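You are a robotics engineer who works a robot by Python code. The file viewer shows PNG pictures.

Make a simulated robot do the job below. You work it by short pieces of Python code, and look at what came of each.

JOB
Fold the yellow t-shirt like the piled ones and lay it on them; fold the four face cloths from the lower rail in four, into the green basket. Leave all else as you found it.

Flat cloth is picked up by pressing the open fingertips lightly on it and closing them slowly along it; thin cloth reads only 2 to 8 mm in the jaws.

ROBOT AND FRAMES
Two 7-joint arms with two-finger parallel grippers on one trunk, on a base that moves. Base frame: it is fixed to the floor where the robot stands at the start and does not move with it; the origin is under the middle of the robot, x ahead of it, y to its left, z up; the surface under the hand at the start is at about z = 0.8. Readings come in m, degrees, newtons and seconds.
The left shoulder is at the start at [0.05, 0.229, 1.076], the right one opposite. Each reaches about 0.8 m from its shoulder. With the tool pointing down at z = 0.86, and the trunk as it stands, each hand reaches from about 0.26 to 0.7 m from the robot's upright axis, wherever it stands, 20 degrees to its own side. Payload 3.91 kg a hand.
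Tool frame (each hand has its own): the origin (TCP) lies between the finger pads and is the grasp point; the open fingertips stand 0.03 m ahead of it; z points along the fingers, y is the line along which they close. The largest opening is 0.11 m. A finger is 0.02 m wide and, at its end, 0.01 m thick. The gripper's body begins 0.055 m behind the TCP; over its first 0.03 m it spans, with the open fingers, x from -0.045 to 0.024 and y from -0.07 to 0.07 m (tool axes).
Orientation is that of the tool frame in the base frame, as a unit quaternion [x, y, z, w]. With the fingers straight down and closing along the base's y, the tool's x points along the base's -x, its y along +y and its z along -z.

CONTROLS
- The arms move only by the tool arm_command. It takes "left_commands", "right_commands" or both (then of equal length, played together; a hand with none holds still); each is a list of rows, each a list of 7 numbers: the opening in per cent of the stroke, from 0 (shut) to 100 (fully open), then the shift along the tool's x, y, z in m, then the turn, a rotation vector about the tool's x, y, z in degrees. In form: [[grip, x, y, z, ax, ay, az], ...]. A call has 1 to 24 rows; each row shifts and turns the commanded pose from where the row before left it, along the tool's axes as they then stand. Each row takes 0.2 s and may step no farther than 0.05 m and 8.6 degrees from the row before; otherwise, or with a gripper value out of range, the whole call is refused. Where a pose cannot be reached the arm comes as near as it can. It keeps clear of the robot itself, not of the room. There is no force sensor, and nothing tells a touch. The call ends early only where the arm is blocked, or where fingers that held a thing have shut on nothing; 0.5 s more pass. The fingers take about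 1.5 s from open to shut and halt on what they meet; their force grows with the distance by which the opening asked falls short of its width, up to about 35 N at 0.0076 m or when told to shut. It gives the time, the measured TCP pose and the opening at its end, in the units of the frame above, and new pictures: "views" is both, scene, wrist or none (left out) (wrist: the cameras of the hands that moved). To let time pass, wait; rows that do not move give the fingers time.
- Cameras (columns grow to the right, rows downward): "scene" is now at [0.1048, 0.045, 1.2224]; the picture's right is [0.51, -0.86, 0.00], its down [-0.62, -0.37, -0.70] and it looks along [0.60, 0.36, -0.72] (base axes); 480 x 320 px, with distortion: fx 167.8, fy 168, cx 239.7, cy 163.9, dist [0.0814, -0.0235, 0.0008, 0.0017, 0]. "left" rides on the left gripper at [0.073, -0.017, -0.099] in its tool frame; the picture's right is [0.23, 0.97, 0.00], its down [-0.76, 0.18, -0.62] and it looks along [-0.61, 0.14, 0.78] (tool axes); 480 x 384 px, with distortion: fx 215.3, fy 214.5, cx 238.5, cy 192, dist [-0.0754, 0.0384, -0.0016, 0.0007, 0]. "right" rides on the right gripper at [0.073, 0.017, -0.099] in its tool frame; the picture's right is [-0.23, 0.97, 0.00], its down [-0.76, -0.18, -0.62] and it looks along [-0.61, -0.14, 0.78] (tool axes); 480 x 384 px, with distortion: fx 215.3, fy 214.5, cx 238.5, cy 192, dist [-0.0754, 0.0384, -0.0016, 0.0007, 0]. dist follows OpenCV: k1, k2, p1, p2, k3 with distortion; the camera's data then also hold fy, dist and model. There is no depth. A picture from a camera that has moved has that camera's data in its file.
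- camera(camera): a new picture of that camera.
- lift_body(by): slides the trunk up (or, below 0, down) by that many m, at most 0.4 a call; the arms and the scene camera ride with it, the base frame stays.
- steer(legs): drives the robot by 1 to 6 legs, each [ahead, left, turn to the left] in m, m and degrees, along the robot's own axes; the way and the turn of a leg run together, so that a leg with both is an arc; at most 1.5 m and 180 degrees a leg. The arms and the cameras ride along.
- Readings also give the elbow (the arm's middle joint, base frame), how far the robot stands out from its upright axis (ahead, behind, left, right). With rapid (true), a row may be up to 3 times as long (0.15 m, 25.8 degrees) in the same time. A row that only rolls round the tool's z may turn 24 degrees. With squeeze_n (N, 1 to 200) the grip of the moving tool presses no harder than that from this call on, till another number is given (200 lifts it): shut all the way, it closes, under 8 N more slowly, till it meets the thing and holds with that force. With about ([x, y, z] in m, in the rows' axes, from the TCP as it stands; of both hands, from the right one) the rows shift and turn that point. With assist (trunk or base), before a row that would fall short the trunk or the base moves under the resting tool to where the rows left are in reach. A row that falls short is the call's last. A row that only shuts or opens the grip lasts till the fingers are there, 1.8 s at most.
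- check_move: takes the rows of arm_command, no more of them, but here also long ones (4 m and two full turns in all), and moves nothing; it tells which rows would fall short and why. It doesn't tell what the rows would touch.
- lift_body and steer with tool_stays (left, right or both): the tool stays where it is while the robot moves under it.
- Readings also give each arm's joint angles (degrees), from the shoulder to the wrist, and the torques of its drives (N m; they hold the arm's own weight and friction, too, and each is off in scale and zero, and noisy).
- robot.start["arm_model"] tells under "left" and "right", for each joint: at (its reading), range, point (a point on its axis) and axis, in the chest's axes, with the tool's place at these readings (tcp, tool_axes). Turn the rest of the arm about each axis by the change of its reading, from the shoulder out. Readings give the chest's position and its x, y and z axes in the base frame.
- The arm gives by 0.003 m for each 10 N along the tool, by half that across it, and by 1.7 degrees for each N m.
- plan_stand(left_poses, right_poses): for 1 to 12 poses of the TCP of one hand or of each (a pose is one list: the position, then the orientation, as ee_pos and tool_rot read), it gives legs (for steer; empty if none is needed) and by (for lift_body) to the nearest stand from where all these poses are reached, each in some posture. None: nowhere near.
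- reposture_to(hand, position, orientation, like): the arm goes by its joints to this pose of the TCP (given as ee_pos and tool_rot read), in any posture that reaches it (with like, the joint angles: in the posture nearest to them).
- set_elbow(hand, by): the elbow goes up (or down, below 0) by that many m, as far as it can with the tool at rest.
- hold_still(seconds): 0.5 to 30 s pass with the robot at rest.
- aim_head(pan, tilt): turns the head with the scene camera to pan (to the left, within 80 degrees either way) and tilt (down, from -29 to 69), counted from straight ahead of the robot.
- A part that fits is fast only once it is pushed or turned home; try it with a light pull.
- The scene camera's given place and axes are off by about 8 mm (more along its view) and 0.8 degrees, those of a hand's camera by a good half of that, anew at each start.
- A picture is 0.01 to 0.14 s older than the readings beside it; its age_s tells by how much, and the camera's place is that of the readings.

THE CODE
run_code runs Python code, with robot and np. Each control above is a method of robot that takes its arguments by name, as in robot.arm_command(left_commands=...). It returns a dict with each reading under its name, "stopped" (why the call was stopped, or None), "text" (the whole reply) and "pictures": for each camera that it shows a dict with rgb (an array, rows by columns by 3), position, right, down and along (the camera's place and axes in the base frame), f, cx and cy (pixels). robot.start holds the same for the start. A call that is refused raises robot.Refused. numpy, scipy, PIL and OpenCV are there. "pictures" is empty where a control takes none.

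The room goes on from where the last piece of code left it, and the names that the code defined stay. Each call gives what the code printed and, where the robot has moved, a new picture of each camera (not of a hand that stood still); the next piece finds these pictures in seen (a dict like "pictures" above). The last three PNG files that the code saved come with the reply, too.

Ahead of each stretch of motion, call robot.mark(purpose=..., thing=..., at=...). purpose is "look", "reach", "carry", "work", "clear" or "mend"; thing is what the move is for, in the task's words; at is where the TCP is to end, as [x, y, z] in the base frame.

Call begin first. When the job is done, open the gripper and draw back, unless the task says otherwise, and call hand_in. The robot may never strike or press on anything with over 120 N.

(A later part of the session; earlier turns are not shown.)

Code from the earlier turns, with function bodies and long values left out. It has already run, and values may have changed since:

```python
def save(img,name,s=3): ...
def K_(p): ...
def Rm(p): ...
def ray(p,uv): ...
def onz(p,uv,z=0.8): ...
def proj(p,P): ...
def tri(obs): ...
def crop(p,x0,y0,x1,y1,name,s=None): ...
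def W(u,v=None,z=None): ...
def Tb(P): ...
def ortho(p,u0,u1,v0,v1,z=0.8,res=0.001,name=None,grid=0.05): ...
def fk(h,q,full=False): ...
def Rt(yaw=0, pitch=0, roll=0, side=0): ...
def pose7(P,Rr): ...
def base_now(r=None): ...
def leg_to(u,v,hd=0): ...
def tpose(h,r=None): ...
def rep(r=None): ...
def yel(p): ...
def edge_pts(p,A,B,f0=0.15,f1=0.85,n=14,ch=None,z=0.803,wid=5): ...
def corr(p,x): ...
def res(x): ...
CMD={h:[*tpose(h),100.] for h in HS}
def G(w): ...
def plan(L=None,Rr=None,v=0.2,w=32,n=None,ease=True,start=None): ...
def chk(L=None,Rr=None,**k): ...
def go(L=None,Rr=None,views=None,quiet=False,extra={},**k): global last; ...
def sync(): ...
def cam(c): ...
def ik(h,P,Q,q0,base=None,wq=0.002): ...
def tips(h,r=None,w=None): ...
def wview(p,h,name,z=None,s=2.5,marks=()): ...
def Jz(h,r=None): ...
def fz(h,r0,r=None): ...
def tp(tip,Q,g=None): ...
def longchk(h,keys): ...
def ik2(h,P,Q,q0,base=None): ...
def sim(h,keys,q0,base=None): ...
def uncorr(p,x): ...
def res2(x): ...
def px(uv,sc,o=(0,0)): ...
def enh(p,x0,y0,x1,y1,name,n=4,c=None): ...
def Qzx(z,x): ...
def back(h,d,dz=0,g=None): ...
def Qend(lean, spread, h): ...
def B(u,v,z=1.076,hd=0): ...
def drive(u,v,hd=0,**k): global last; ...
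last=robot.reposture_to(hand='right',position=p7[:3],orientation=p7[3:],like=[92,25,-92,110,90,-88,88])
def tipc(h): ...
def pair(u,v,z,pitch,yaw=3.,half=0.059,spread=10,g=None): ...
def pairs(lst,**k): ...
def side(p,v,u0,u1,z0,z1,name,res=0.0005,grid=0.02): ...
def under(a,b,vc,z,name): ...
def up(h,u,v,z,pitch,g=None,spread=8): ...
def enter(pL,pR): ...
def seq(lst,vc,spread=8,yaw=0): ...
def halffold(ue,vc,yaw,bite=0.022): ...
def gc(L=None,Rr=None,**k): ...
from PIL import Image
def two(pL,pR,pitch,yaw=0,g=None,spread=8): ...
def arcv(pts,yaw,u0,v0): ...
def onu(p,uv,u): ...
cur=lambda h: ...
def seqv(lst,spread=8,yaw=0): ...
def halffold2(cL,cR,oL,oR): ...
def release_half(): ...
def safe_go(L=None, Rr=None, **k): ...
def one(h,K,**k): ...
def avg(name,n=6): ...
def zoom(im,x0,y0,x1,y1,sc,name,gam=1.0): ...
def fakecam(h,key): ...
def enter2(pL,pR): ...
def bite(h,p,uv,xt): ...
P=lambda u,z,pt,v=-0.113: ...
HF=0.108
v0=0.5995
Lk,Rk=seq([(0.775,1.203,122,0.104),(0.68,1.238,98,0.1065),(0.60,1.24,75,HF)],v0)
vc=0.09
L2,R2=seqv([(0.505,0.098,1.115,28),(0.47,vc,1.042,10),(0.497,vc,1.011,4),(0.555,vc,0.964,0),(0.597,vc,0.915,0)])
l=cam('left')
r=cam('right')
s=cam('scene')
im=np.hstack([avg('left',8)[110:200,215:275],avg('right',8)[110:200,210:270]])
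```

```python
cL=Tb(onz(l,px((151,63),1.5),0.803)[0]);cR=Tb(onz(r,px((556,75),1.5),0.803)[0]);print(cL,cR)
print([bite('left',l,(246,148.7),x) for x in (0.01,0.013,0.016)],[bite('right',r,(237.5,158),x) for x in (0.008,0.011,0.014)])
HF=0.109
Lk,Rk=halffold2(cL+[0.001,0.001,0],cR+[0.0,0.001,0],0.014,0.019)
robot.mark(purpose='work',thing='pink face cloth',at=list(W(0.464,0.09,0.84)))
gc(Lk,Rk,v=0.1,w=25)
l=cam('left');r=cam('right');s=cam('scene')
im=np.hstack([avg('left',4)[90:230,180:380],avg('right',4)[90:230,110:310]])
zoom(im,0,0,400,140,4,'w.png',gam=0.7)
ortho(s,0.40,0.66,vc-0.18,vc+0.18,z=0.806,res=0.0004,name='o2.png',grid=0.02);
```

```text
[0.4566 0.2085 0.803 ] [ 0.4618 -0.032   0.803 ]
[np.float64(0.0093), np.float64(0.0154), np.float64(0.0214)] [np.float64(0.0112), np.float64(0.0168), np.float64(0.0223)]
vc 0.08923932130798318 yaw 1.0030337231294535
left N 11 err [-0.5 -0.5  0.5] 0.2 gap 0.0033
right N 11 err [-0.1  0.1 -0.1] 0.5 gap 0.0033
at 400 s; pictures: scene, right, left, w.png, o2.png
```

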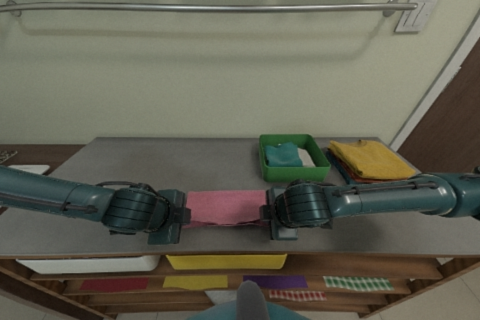

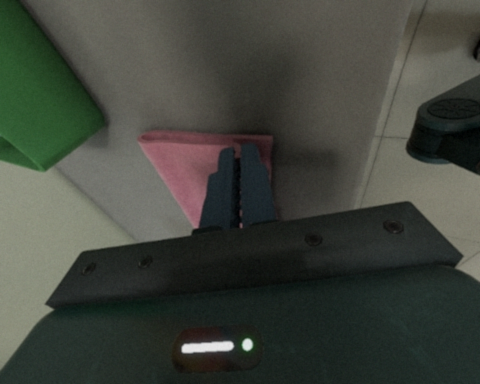

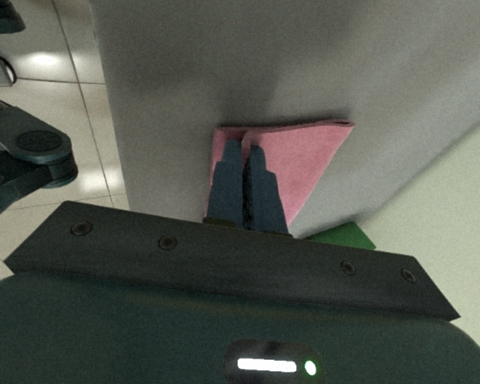

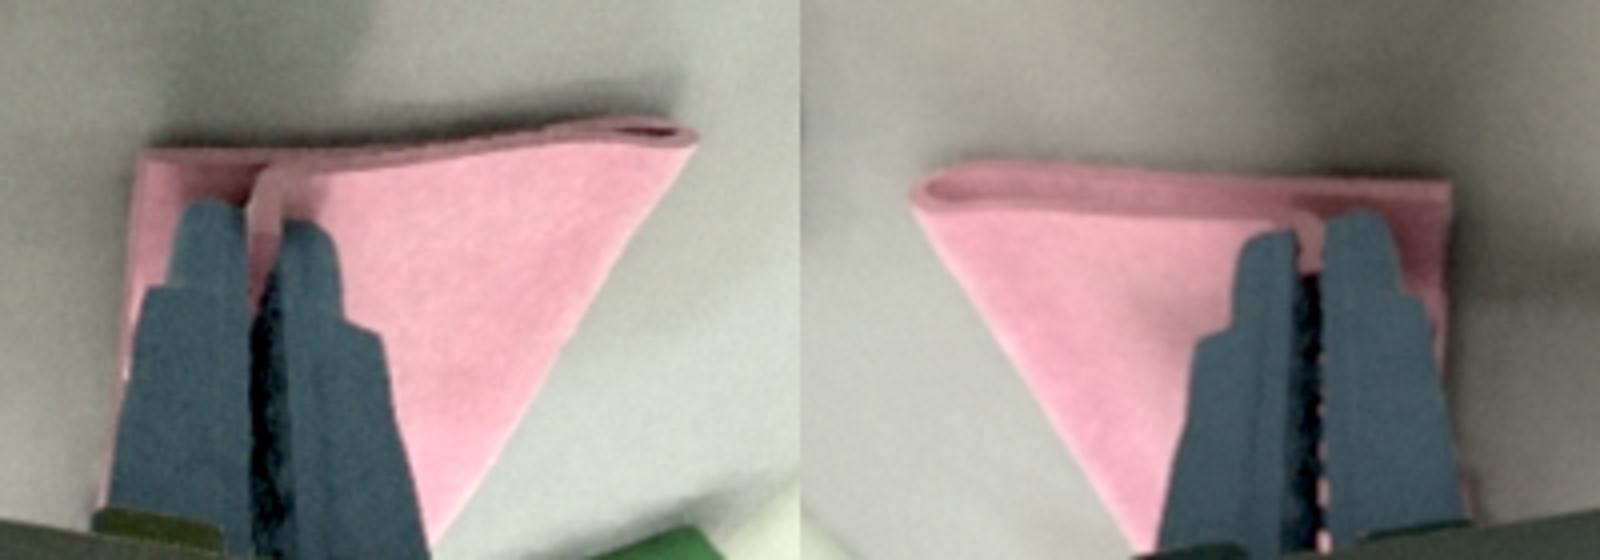

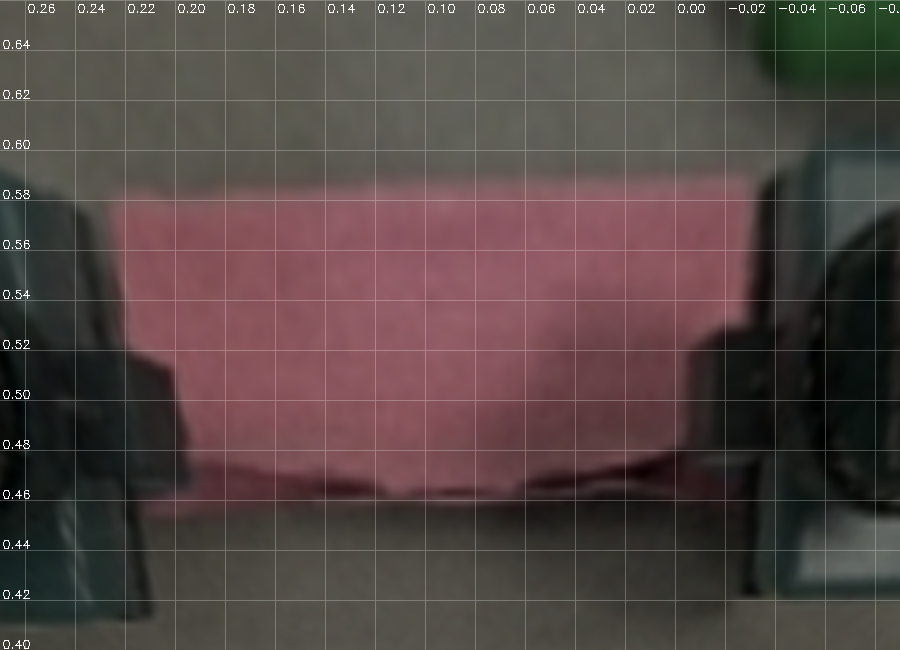

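```python
robot.mark(purpose='clear',thing='pink face cloth',at=list(W(0.455,0.2,0.877)))
a1,b1=release_half()
Lk=[a1,tp((0.48,0.12,0.885),Rt(0,8,55,-6),G(0.03)),tp((0.522,-0.018,0.86),Rt(1,0,0,4),G(0.038))]
Rk=[b1,tp((0.475,-0.11,0.895),Rt(0,8,-55,6),G(0.03)),tp((0.485,-0.255,0.92),Rt(0,5,0,8),G(0.044))]
robot.mark(purpose='reach',thing='pink face cloth',at=list(W(0.522,-0.022,0.83)))
gc(Lk,Rk,v=0.18,w=60)
s=cam('scene'); l=cam('left'); r=cam('right')
wview(l,'left','w.png',z=0.803,s=2)
ortho(l,0.42,0.62,vc-0.18,vc+0.16,z=0.806,res=0.0004,name='o.png',grid=0.02);
ortho(s,0.42,0.62,vc-0.18,vc+0.16,z=0.806,res=0.0004,name='o2.png',grid=0.02);
```

```text
left N 14 err [-0.7  0.  -0.3] 0.3 gap 0.0366
right N 14 err [ 0.  -0.2  0.1] 0.3 gap 0.0426
at 404 s; pictures: scene, right, left, w.png, o.png, o2.png
```

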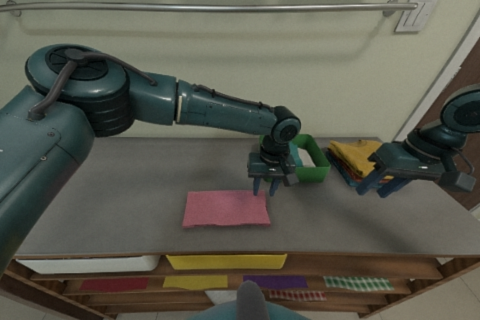

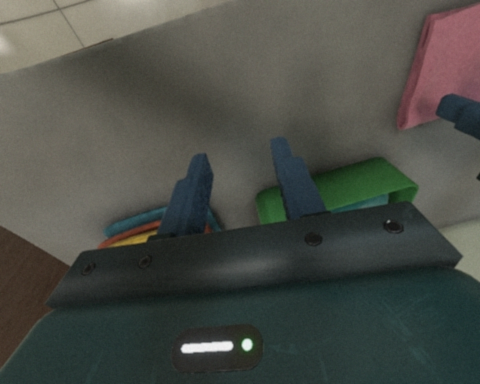

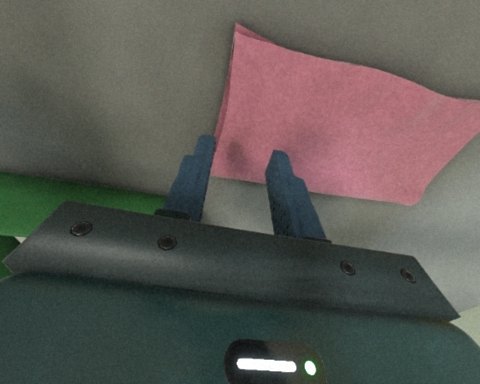

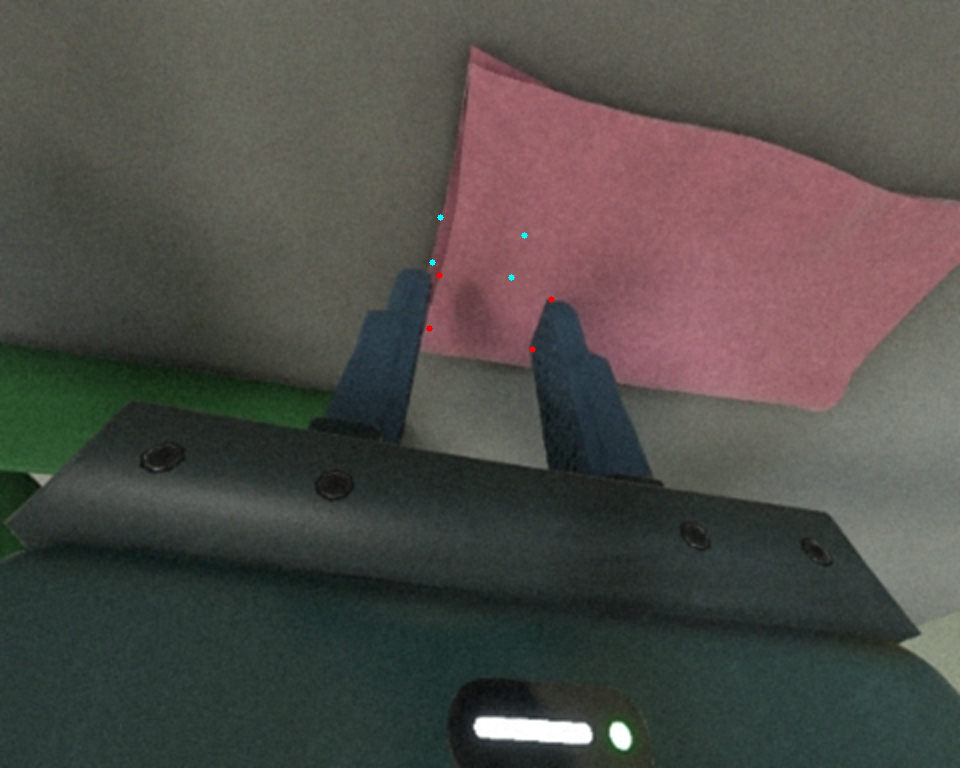

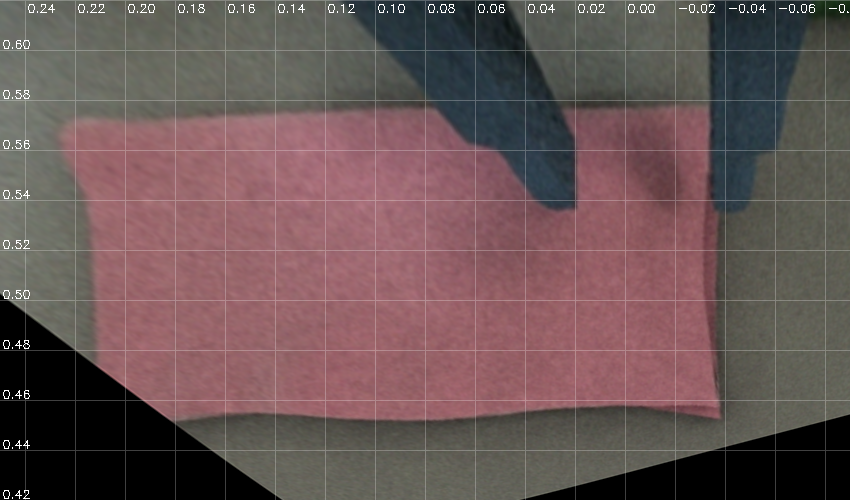

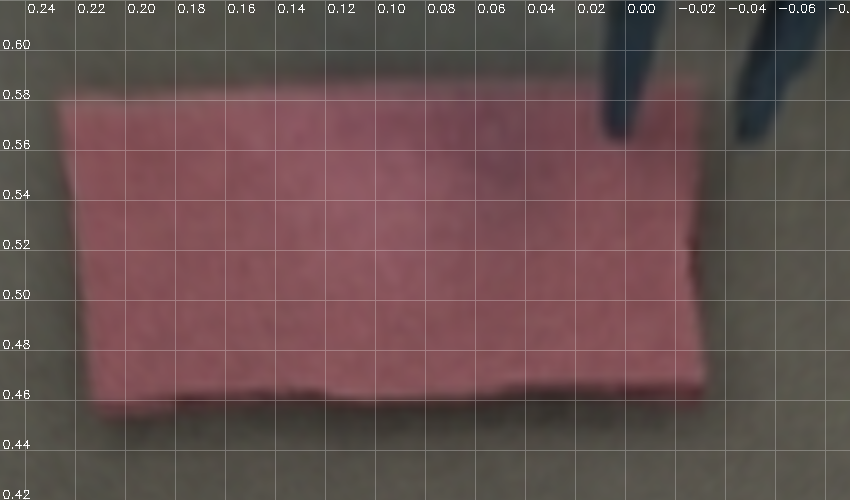

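```python
r0=last
Qp=Rt(1,0,0,9)
one('left',[tp((0.519,-0.023,0.82),Qp,G(0.038)),tp((0.519,-0.0235,0.8022),Qp,G(0.038))],v=0.07,w=20)
print(tips('left'),fz('left',r0))
wview(cam('left'),'left','w0.png',z=0.80,s=2)
one('left',[tp((0.519,-0.0125,0.8008),Qp,G(0.002))],n=8,ease=False)
one('left',[(None,None,0)],n=1,ease=False)
print(tips('left'),fz('left',r0))
zoom(avg('right'),370,0,480,150,6,'r.png',gam=0.7)
zoom(avg('left'),170,30,330,220,5,'l.png',gam=0.7)
```

```text
left N 6 err [-0.5 -0.2  0.1] 0.3 gap 0.0366
[[ 0.5287 -0.0417  0.7994]
 [ 0.5087 -0.0419  0.7994]
 [ 0.5283 -0.0056  0.8051]
 [ 0.5083 -0.0058  0.8051]] [-0.5314  0.6777  1.9788]
left N 8 err [-0.6 -2.1  1.4] 0.3 gap 0.0084
left N 1 err [-0.6 -2.   1.4] 0.3 gap 0.0084
[[ 0.5286 -0.0186  0.8016]
 [ 0.5086 -0.0188  0.8015]
 [ 0.5285 -0.0103  0.8029]
 [ 0.5085 -0.0105  0.8028]] [ 0.4443 -2.4456  4.4239]
at 408 s; pictures: scene, left, w0.png, r.png, l.png
```

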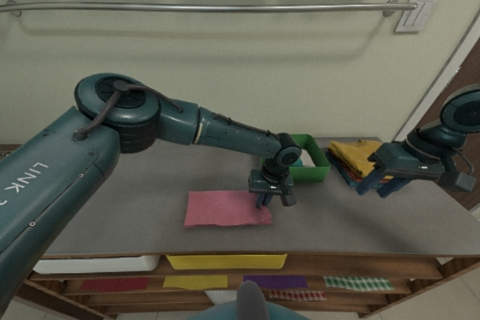

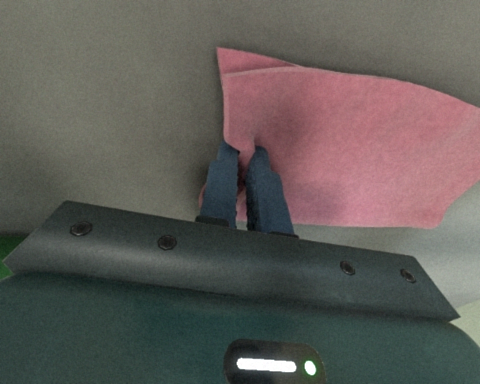

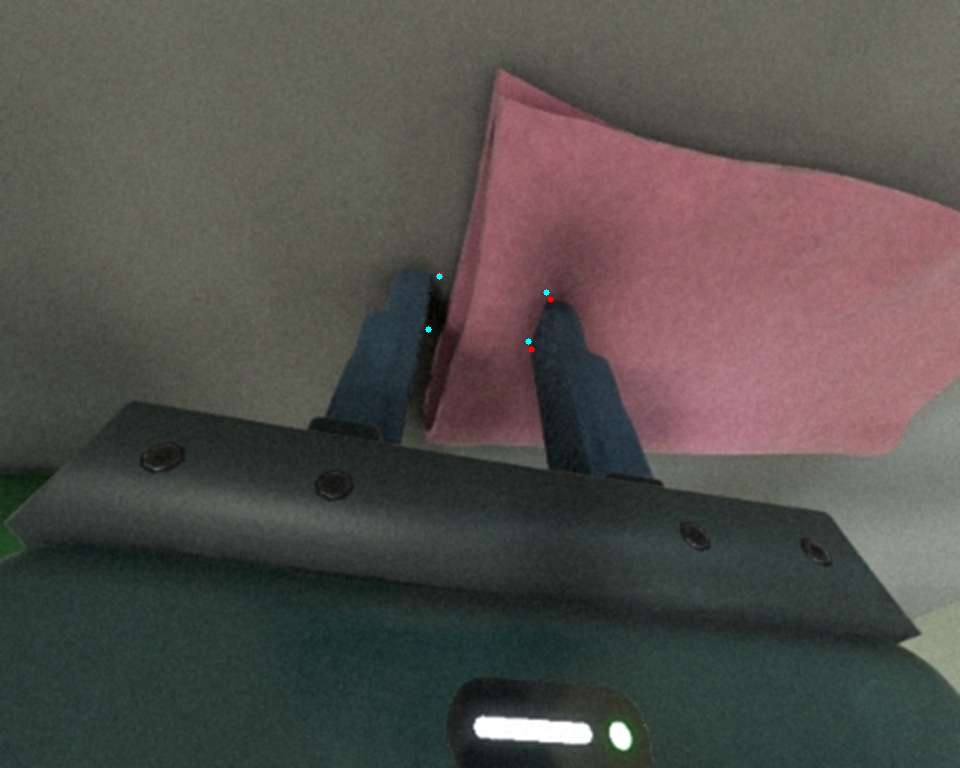

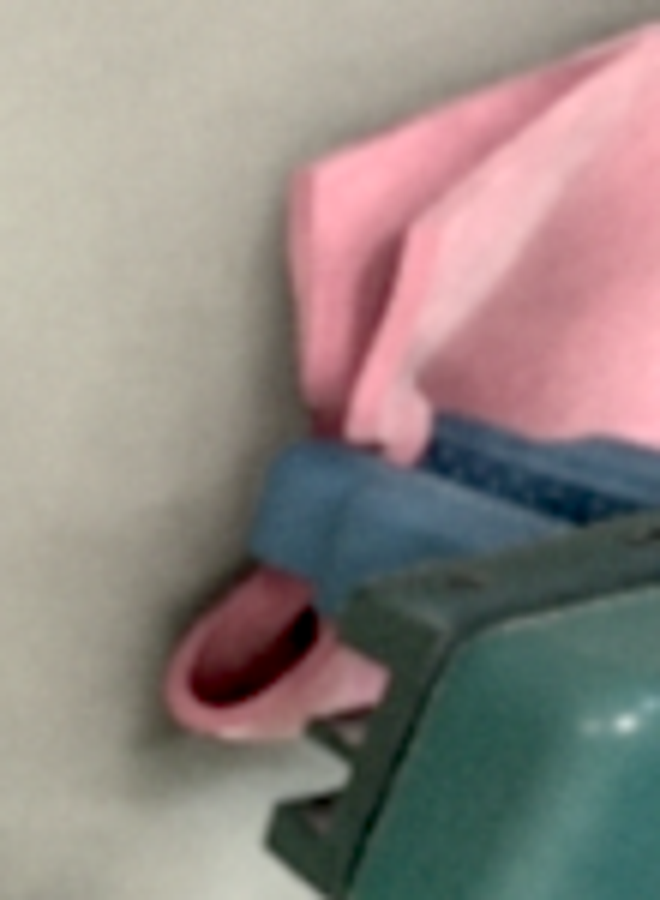

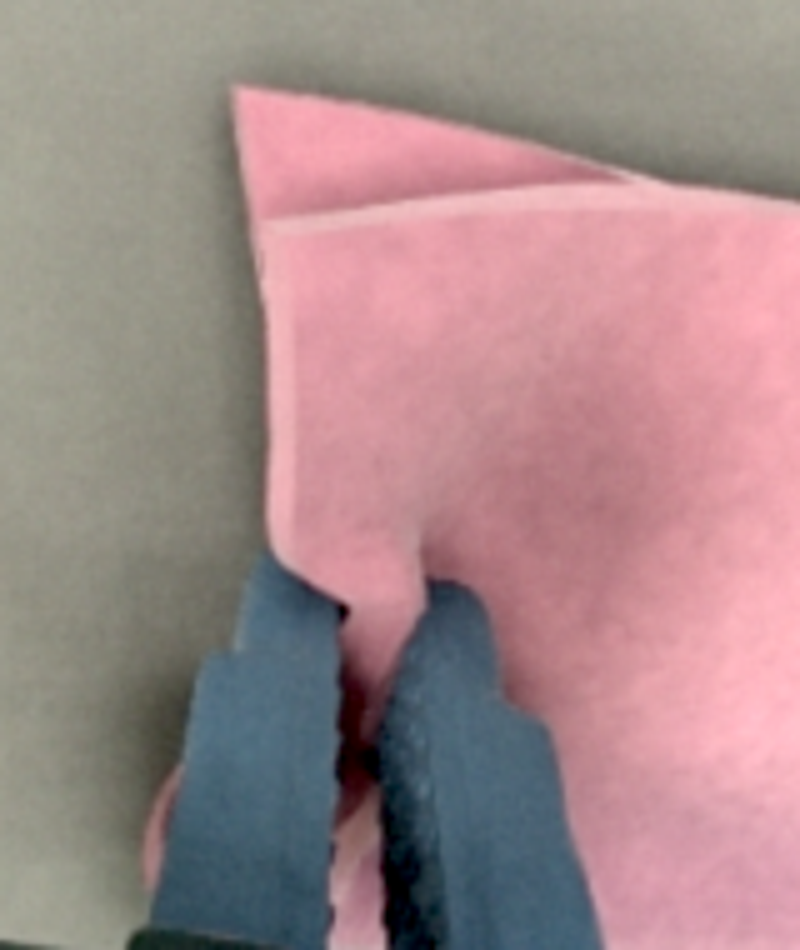

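```python
robot.mark(purpose='work',thing='pink face cloth',at=list(W(0.515,0.208,0.845)))
K=[tp((0.519,v,z),Rt(1,0,0,sd)) for v,z,sd in [(-0.007,0.828,5),(0.012,0.858,0)]]
gc(K,None,v=0.1,w=30)
zoom(avg('right'),370,0,480,150,6,'r.png',gam=0.7)
zoom(avg('left'),170,30,400,230,4.5,'l.png',gam=0.7)
```

```text
left N 5 err [-0.1 -0.6  0.4] 0.3 gap 0.0066
at 410 s; pictures: scene, left, r.png, l.png
```

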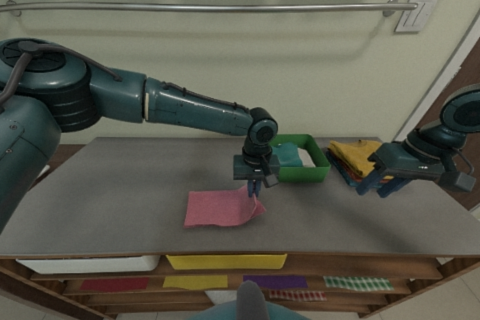

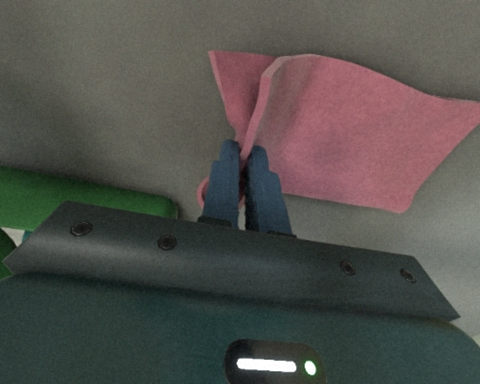

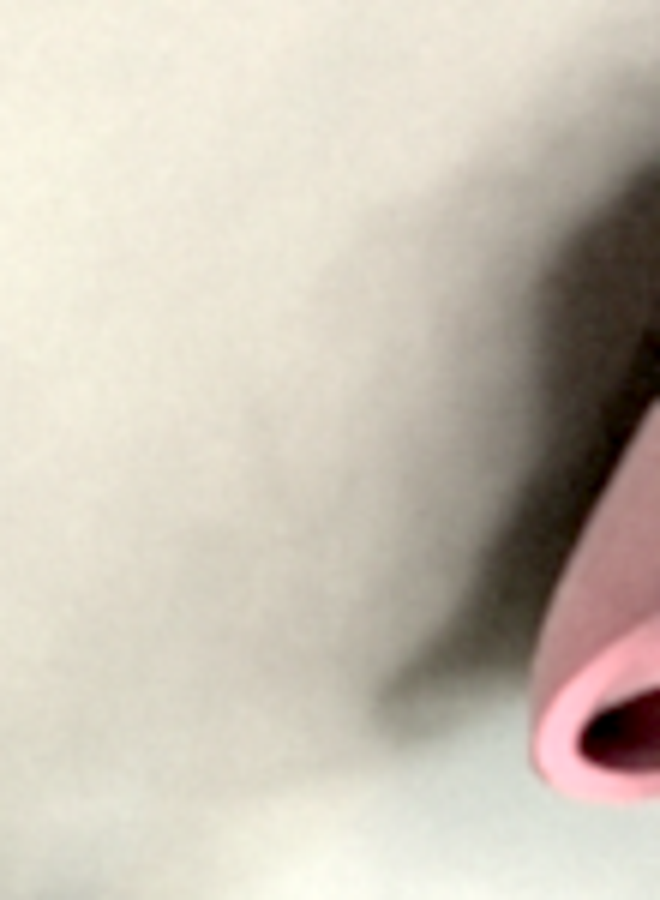

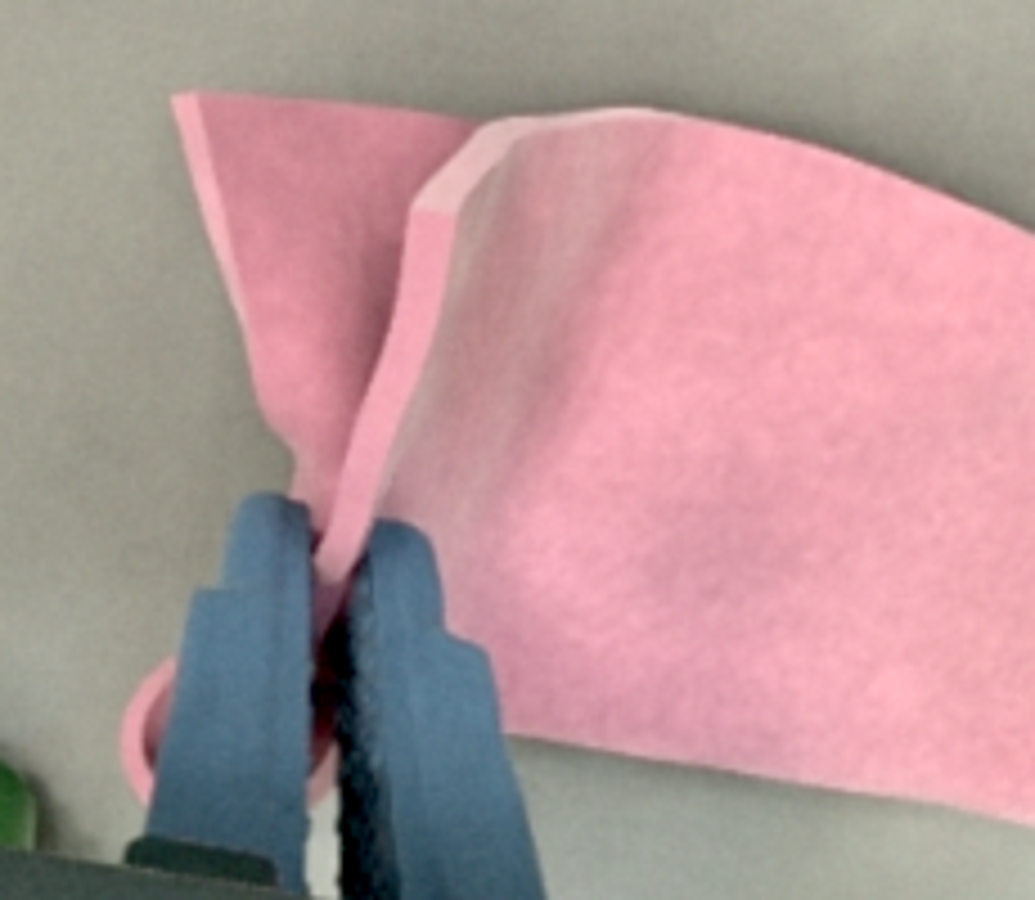

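```python
K=[tp((u,v,z),Rt(1.5,0,0,sd)) for u,v,z,sd in [(0.5185,0.04,0.879,-6),(0.5175,0.085,0.890,-15),(0.5165,0.142,0.874,-26),(0.516,0.168,0.852,-31),(0.515,0.184,0.836,-34),(0.515,0.194,0.822,-36)]]
gc(K,None,v=0.10,w=28)
l=cam('left');s=cam('scene')
zoom(avg('left',6),100,0,340,230,4.5,'l.png',gam=0.7)
ortho(s,0.42,0.62,0.05,0.27,z=0.812,res=0.0003,name='o2.png',grid=0.02);
```

```text
left N 14 err [-0.  -0.4  0. ] 0.1 gap 0.006
at 414 s; pictures: scene, left, l.png, o2.png
```

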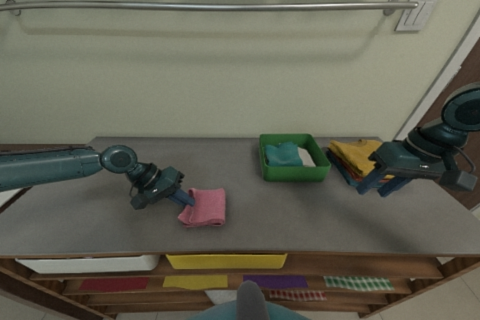

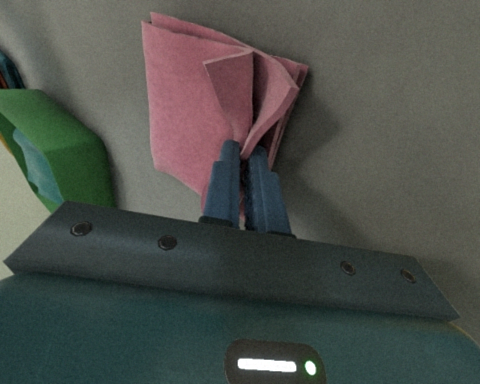

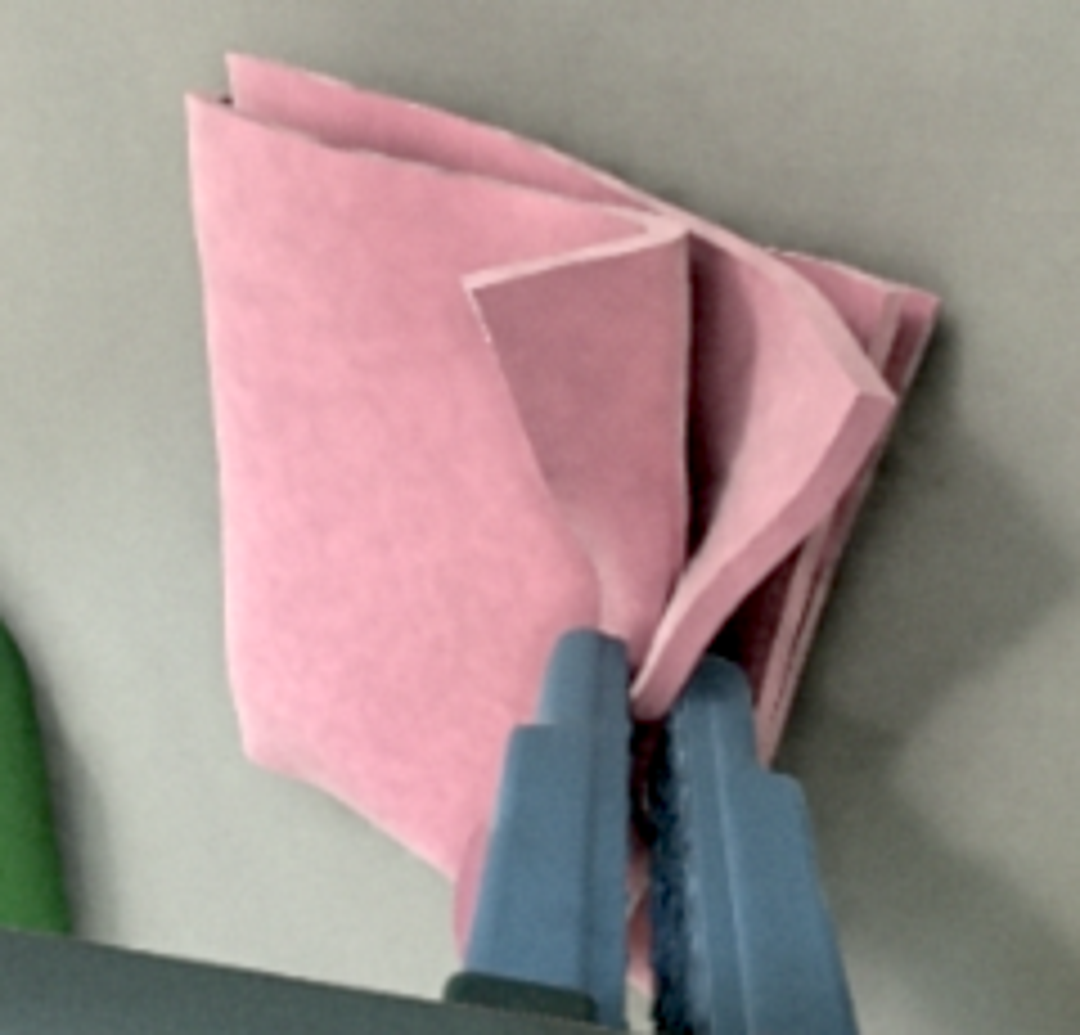

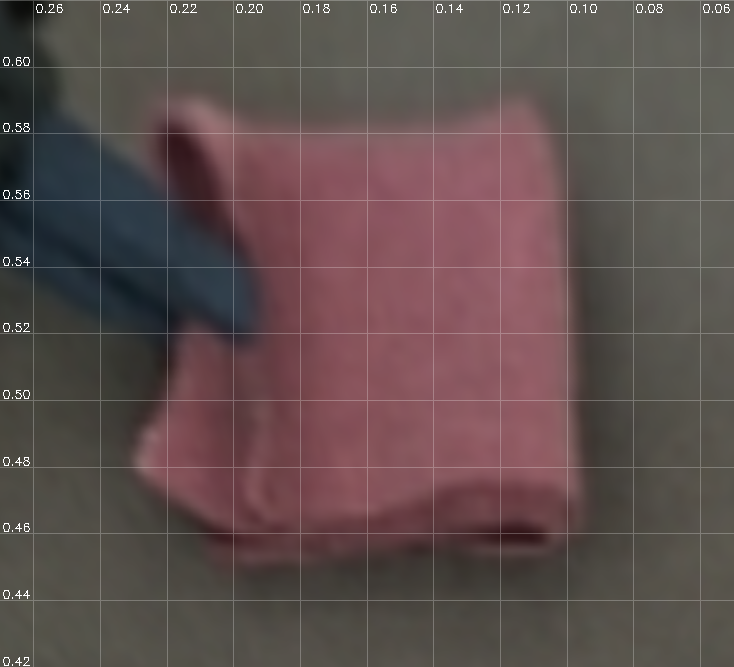

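```python
robot.mark(purpose='clear',thing='pink face cloth',at=list(W(0.5,0.36,0.98)))
go([back('left',0.002,0.002,G(0.02))],None,n=2,ease=False,quiet=True)
Lk=[back('left',0.036,0.002,G(0.026)),tp((0.505,0.285,0.90),Rt(0,2,0,-24),G(0.05)),tp((0.49,0.35,0.95),Rt(0,6,0,-12),G(0.08))]
Rk=[tp((0.488,-0.22,0.918),Rt(0,5,0,8),G(0.044)),tp((0.505,-0.05,0.905),Rt(1,2,0,10),G(0.044)),tp((0.516,0.105,0.868),Rt(2,0,0,12),G(0.046))]
robot.mark(purpose='reach',thing='pink face cloth',at=list(W(0.516,0.11,0.837)))
gc(Lk,Rk,v=0.2,w=50)
r=cam('right');l=cam('left');s=cam('scene')
zoom(avg('right',6),140,0,400,230,4,'r.png',gam=0.7)
ortho(r,0.42,0.62,0.05,0.27,z=0.812,res=0.0003,name='o.png',grid=0.02);
ortho(s,0.42,0.62,0.05,0.27,z=0.812,res=0.0003,name='o2.png',grid=0.02);
```

```text
left N 11 err [-0.4 -1.1 -0.9] 0.0 gap 0.0801
right N 11 err [-0.3  0.7  0.2] 0.3 gap 0.0456
at 417 s; pictures: scene, right, left, r.png, o.png, o2.png
```

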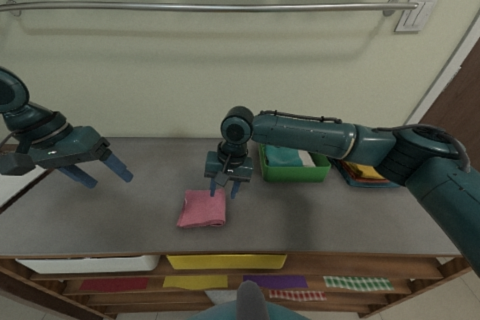

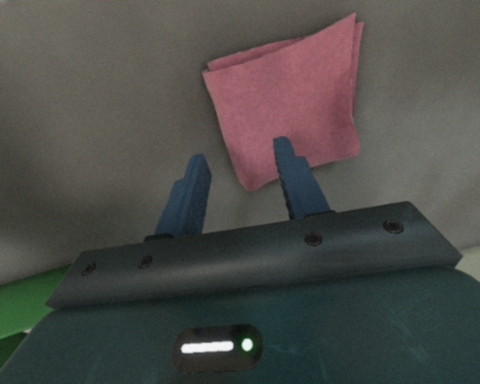

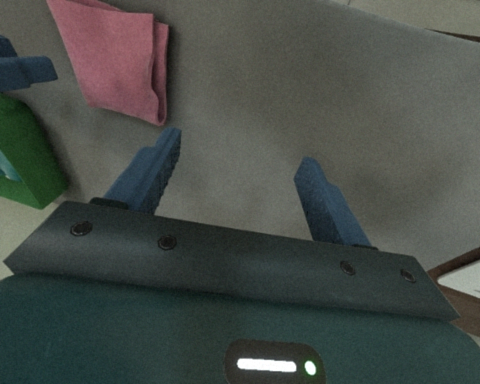

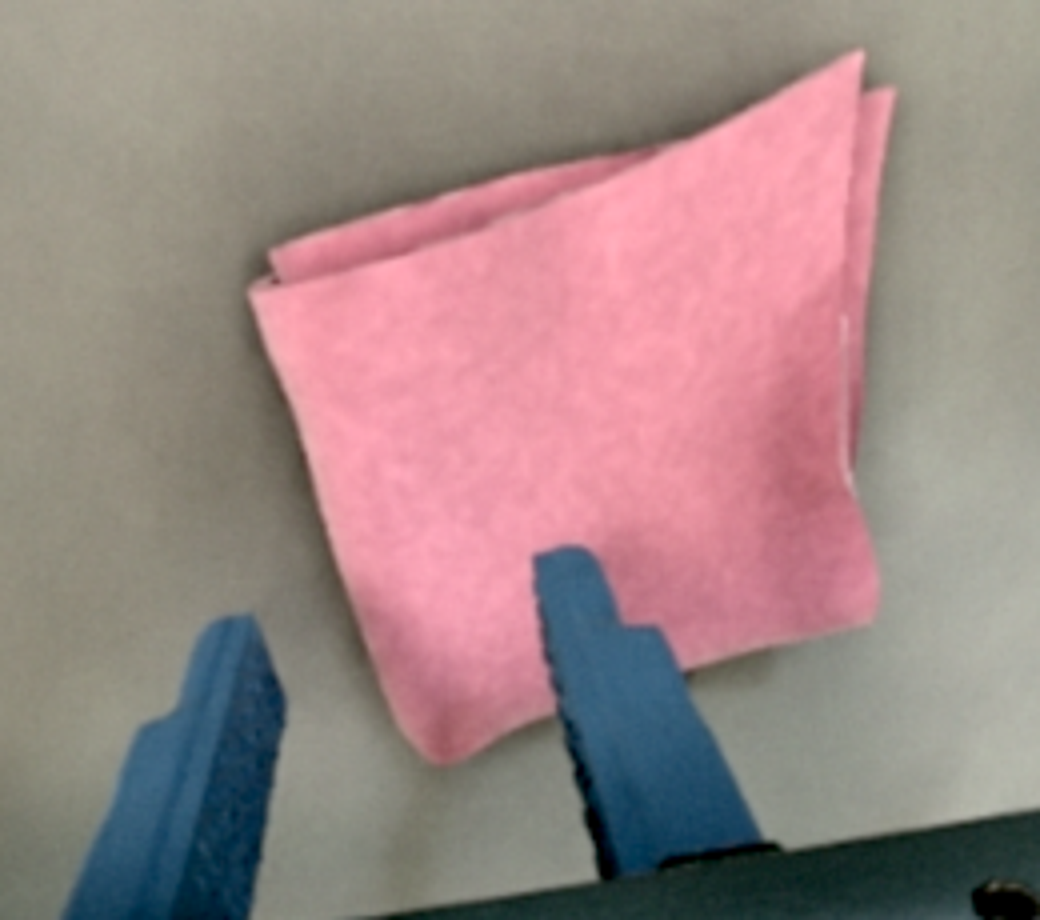

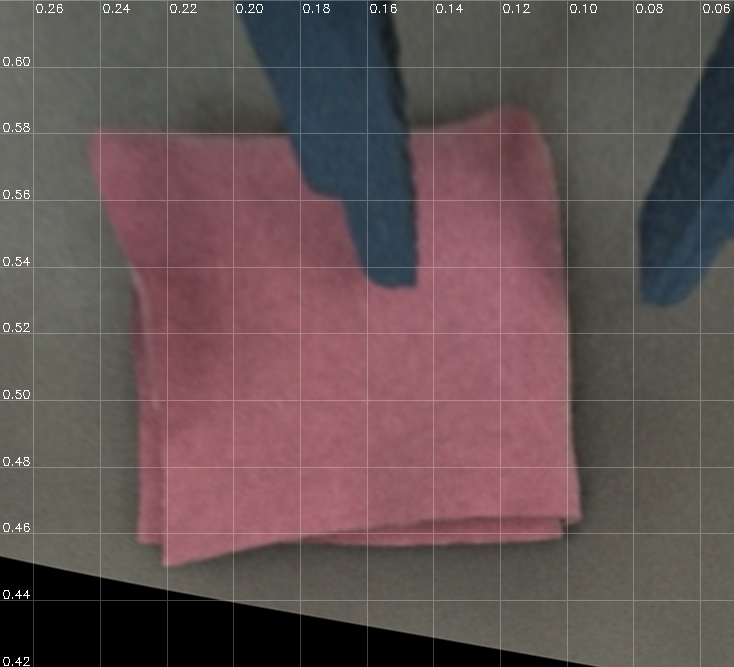

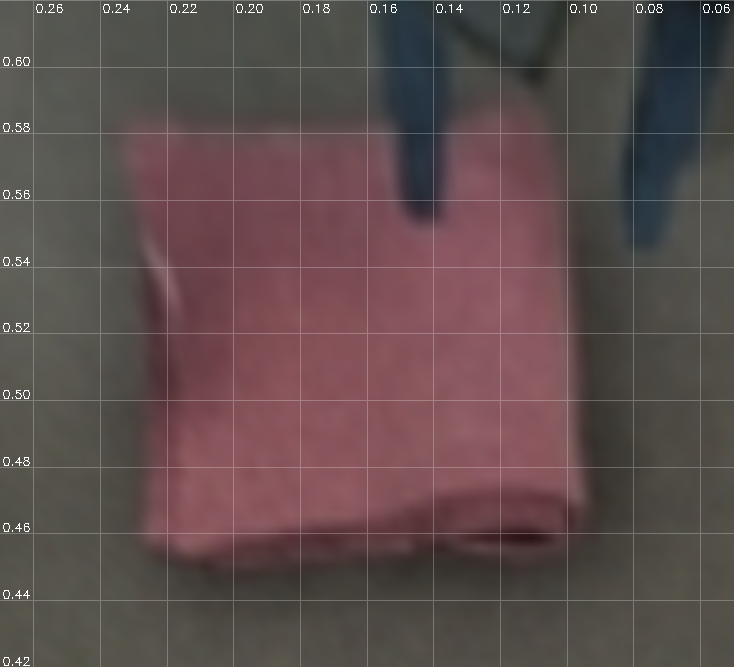

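```python
r0=last
Qp=Rt(2,0,0,14)
one('right',[tp((0.514,0.113,0.83),Qp,G(0.046)),tp((0.514,0.1145,0.805),Qp,G(0.046))],v=0.07,w=20)
f=fz('right',r0);print(tips('right'),f)
wview(cam('right'),'right','w0.png',z=0.80,s=2)
one('right',[tp((0.514,0.1175,0.804),Qp,G(0.038)),tp((0.5138,0.1225,0.8045),Qp,G(0.025)),tp((0.5136,0.1285,0.8085),Qp,G(0.003))],n=8,ease=False)
one('right',[(None,None,0)],n=1,ease=False)
print(tips('right'),fz('right',r0))
zoom(avg('right',6),140,0,420,230,4,'r.png',gam=0.7)
```

```text
right N 7 err [-0.4 -0.2  1.5] 0.1 gap 0.0456
[[0.5243 0.0927 0.8009]
 [0.5044 0.092  0.8009]
 [0.5228 0.1369 0.8121]
 [0.5028 0.1361 0.8121]] [ 1.4255 -0.1976  1.3866]
right N 8 err [ 0.5 -1.   2.2] 0.3 gap 0.0099
right N 1 err [ 0.5 -1.   2.2] 0.3 gap 0.0099
[[0.5243 0.1229 0.8095]
 [0.5043 0.1222 0.8095]
 [0.524  0.1325 0.8119]
 [0.504  0.1318 0.8118]] [ 0.2223 -3.4814  3.8633]
at 421 s; pictures: scene, right, w0.png, r.png
```

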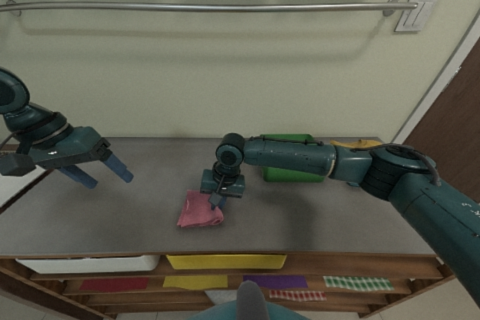

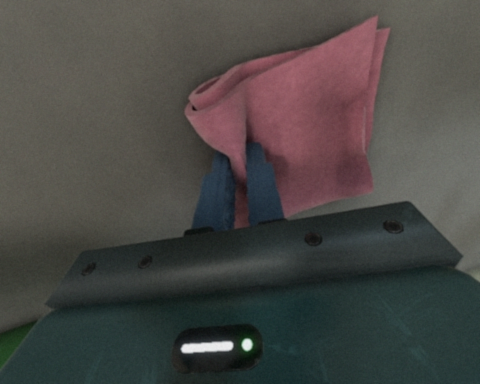

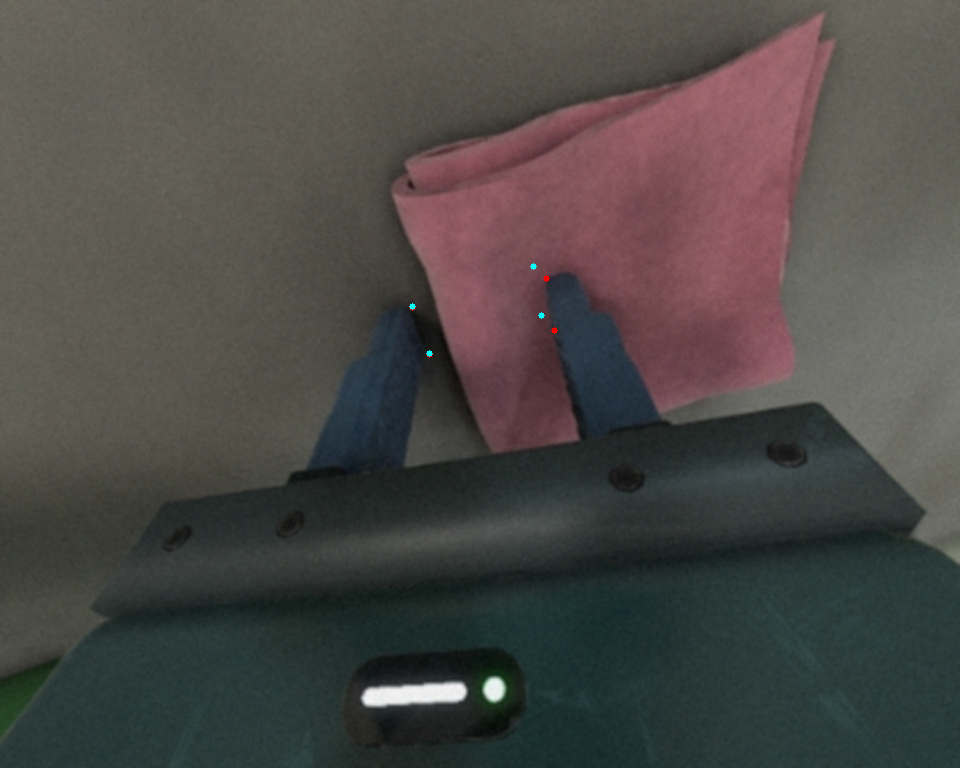

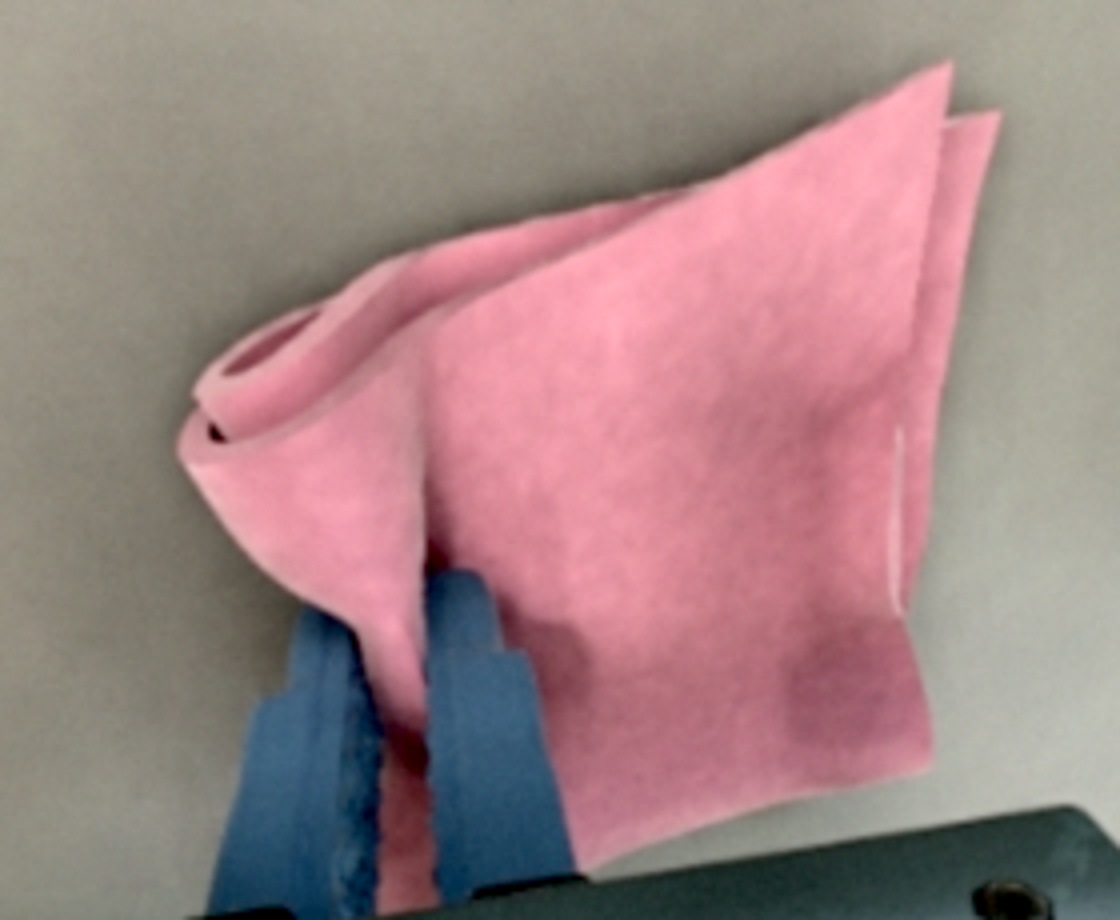

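```python
robot.mark(purpose='carry',thing='pink face cloth',at=list(W(0.75,-0.205,0.875)))
K=[tp((0.5136,0.135,0.845),Rt(2,0,0,12)),tp((0.515,0.15,0.90),Rt(2,0,0,7)),tp((0.56,0.135,0.962),Rt(1,3,0,6)),tp((0.68,0.07,0.985),Rt(0,9,0,12)),tp((0.738,0.0,0.975),Rt(0,9,0,19))]
q=sim('right',K,np.array(last['right_joint angles']))
gc(None,K,v=0.15,w=36)
r=cam('right');s=cam('scene');l=cam('left')
wview(r,'right','w.png',z=0.87,s=2)
zoom(avg('scene',6),220,85,340,195,8,'s.png',gam=0.8)
```

```text
[0.514 0.129 0.874] [ 85   8 -86  89  87 -81  78] err 0 0 elb [ 0.45 -0.2   1.05]
   [0.515 0.146 0.93 ] [ 91   1 -84  82  92 -89  79] err 0 0 elb [ 0.45 -0.17  1.09]
   [0.558 0.132 0.992] [ 98   1 -81  73  94 -94  72] err 0 0 elb [ 0.44 -0.16  1.12]
   [0.675 0.064 1.014] [ 98   5 -79  54  91 -89  51] err 0 0 elb [ 0.44 -0.18  1.12]
   [ 0.733 -0.01   1.003] [ 96   8 -76  40  94 -86  34] err 0 0 elb [ 0.45 -0.2   1.11]
right N 15 err [ 0.6 -1.  -0.3] 0.1 gap 0.0096
at 425 s; pictures: scene, right, w.png, s.png
```

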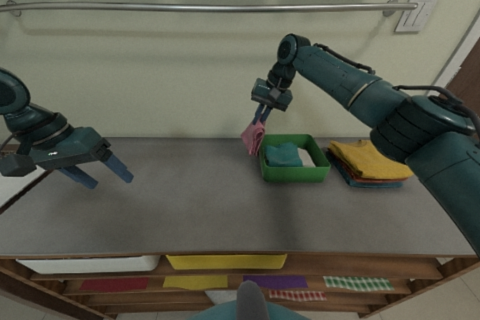

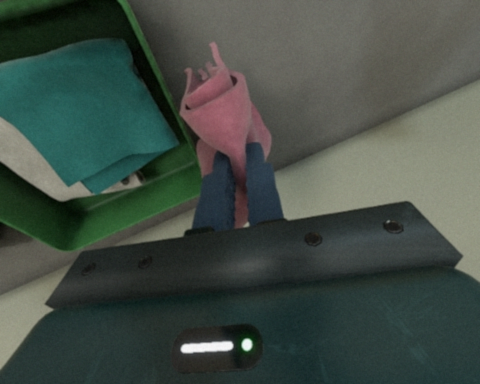

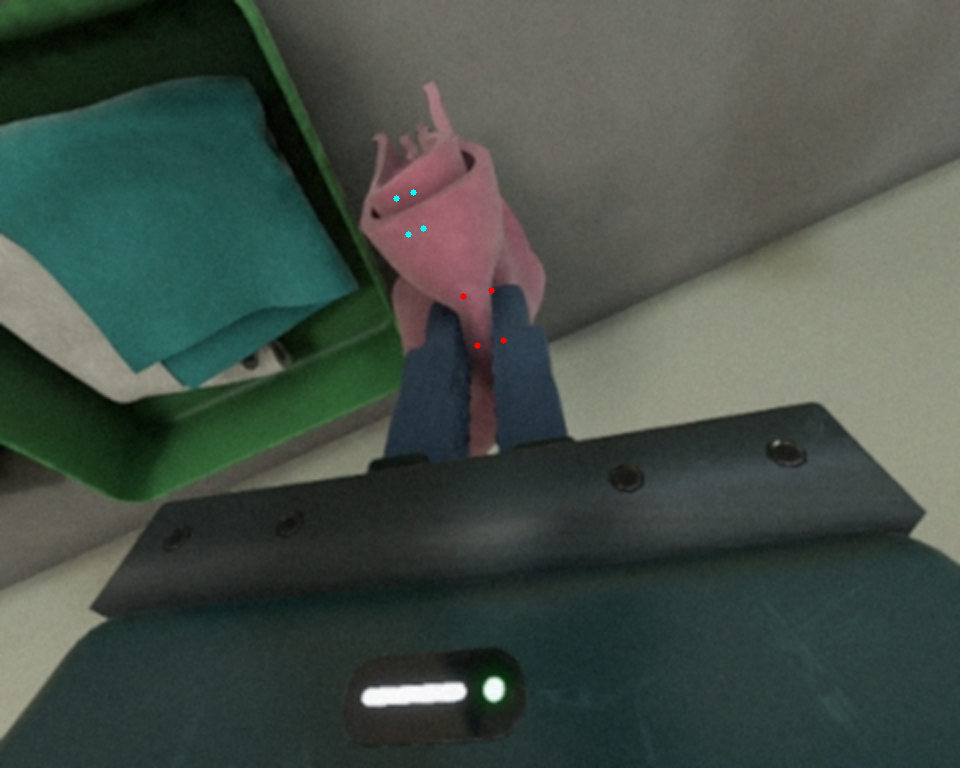

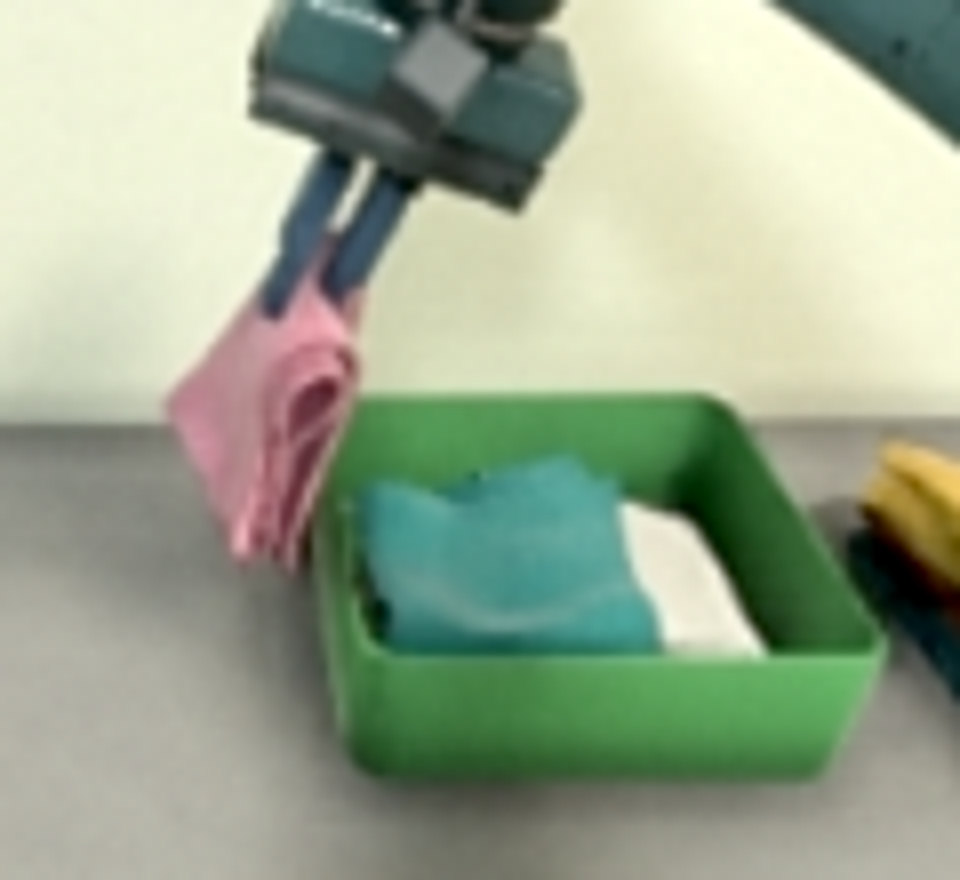

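```python
K=[tp((0.742,-0.04,0.958),Rt(0,8,0,22)),tp((0.745,-0.10,0.944),Rt(0,7,0,25)),tp((0.748,-0.155,0.917),Rt(0,6,0,25)),tp((0.750,-0.19,0.886),Rt(0,5,0,22))]
gc(None,K,v=0.08,w=25)
r=cam('right');s=cam('scene')
zoom(avg('right',8),140,0,400,230,4,'r.png',gam=0.7)
zoom(avg('scene',6),245,105,345,190,10,'s.png',gam=0.8)
```

```text
right N 15 err [ 0.2  0.1 -0.1] 0.2 gap 0.0093
at 429 s; pictures: scene, right, r.png, s.png
```

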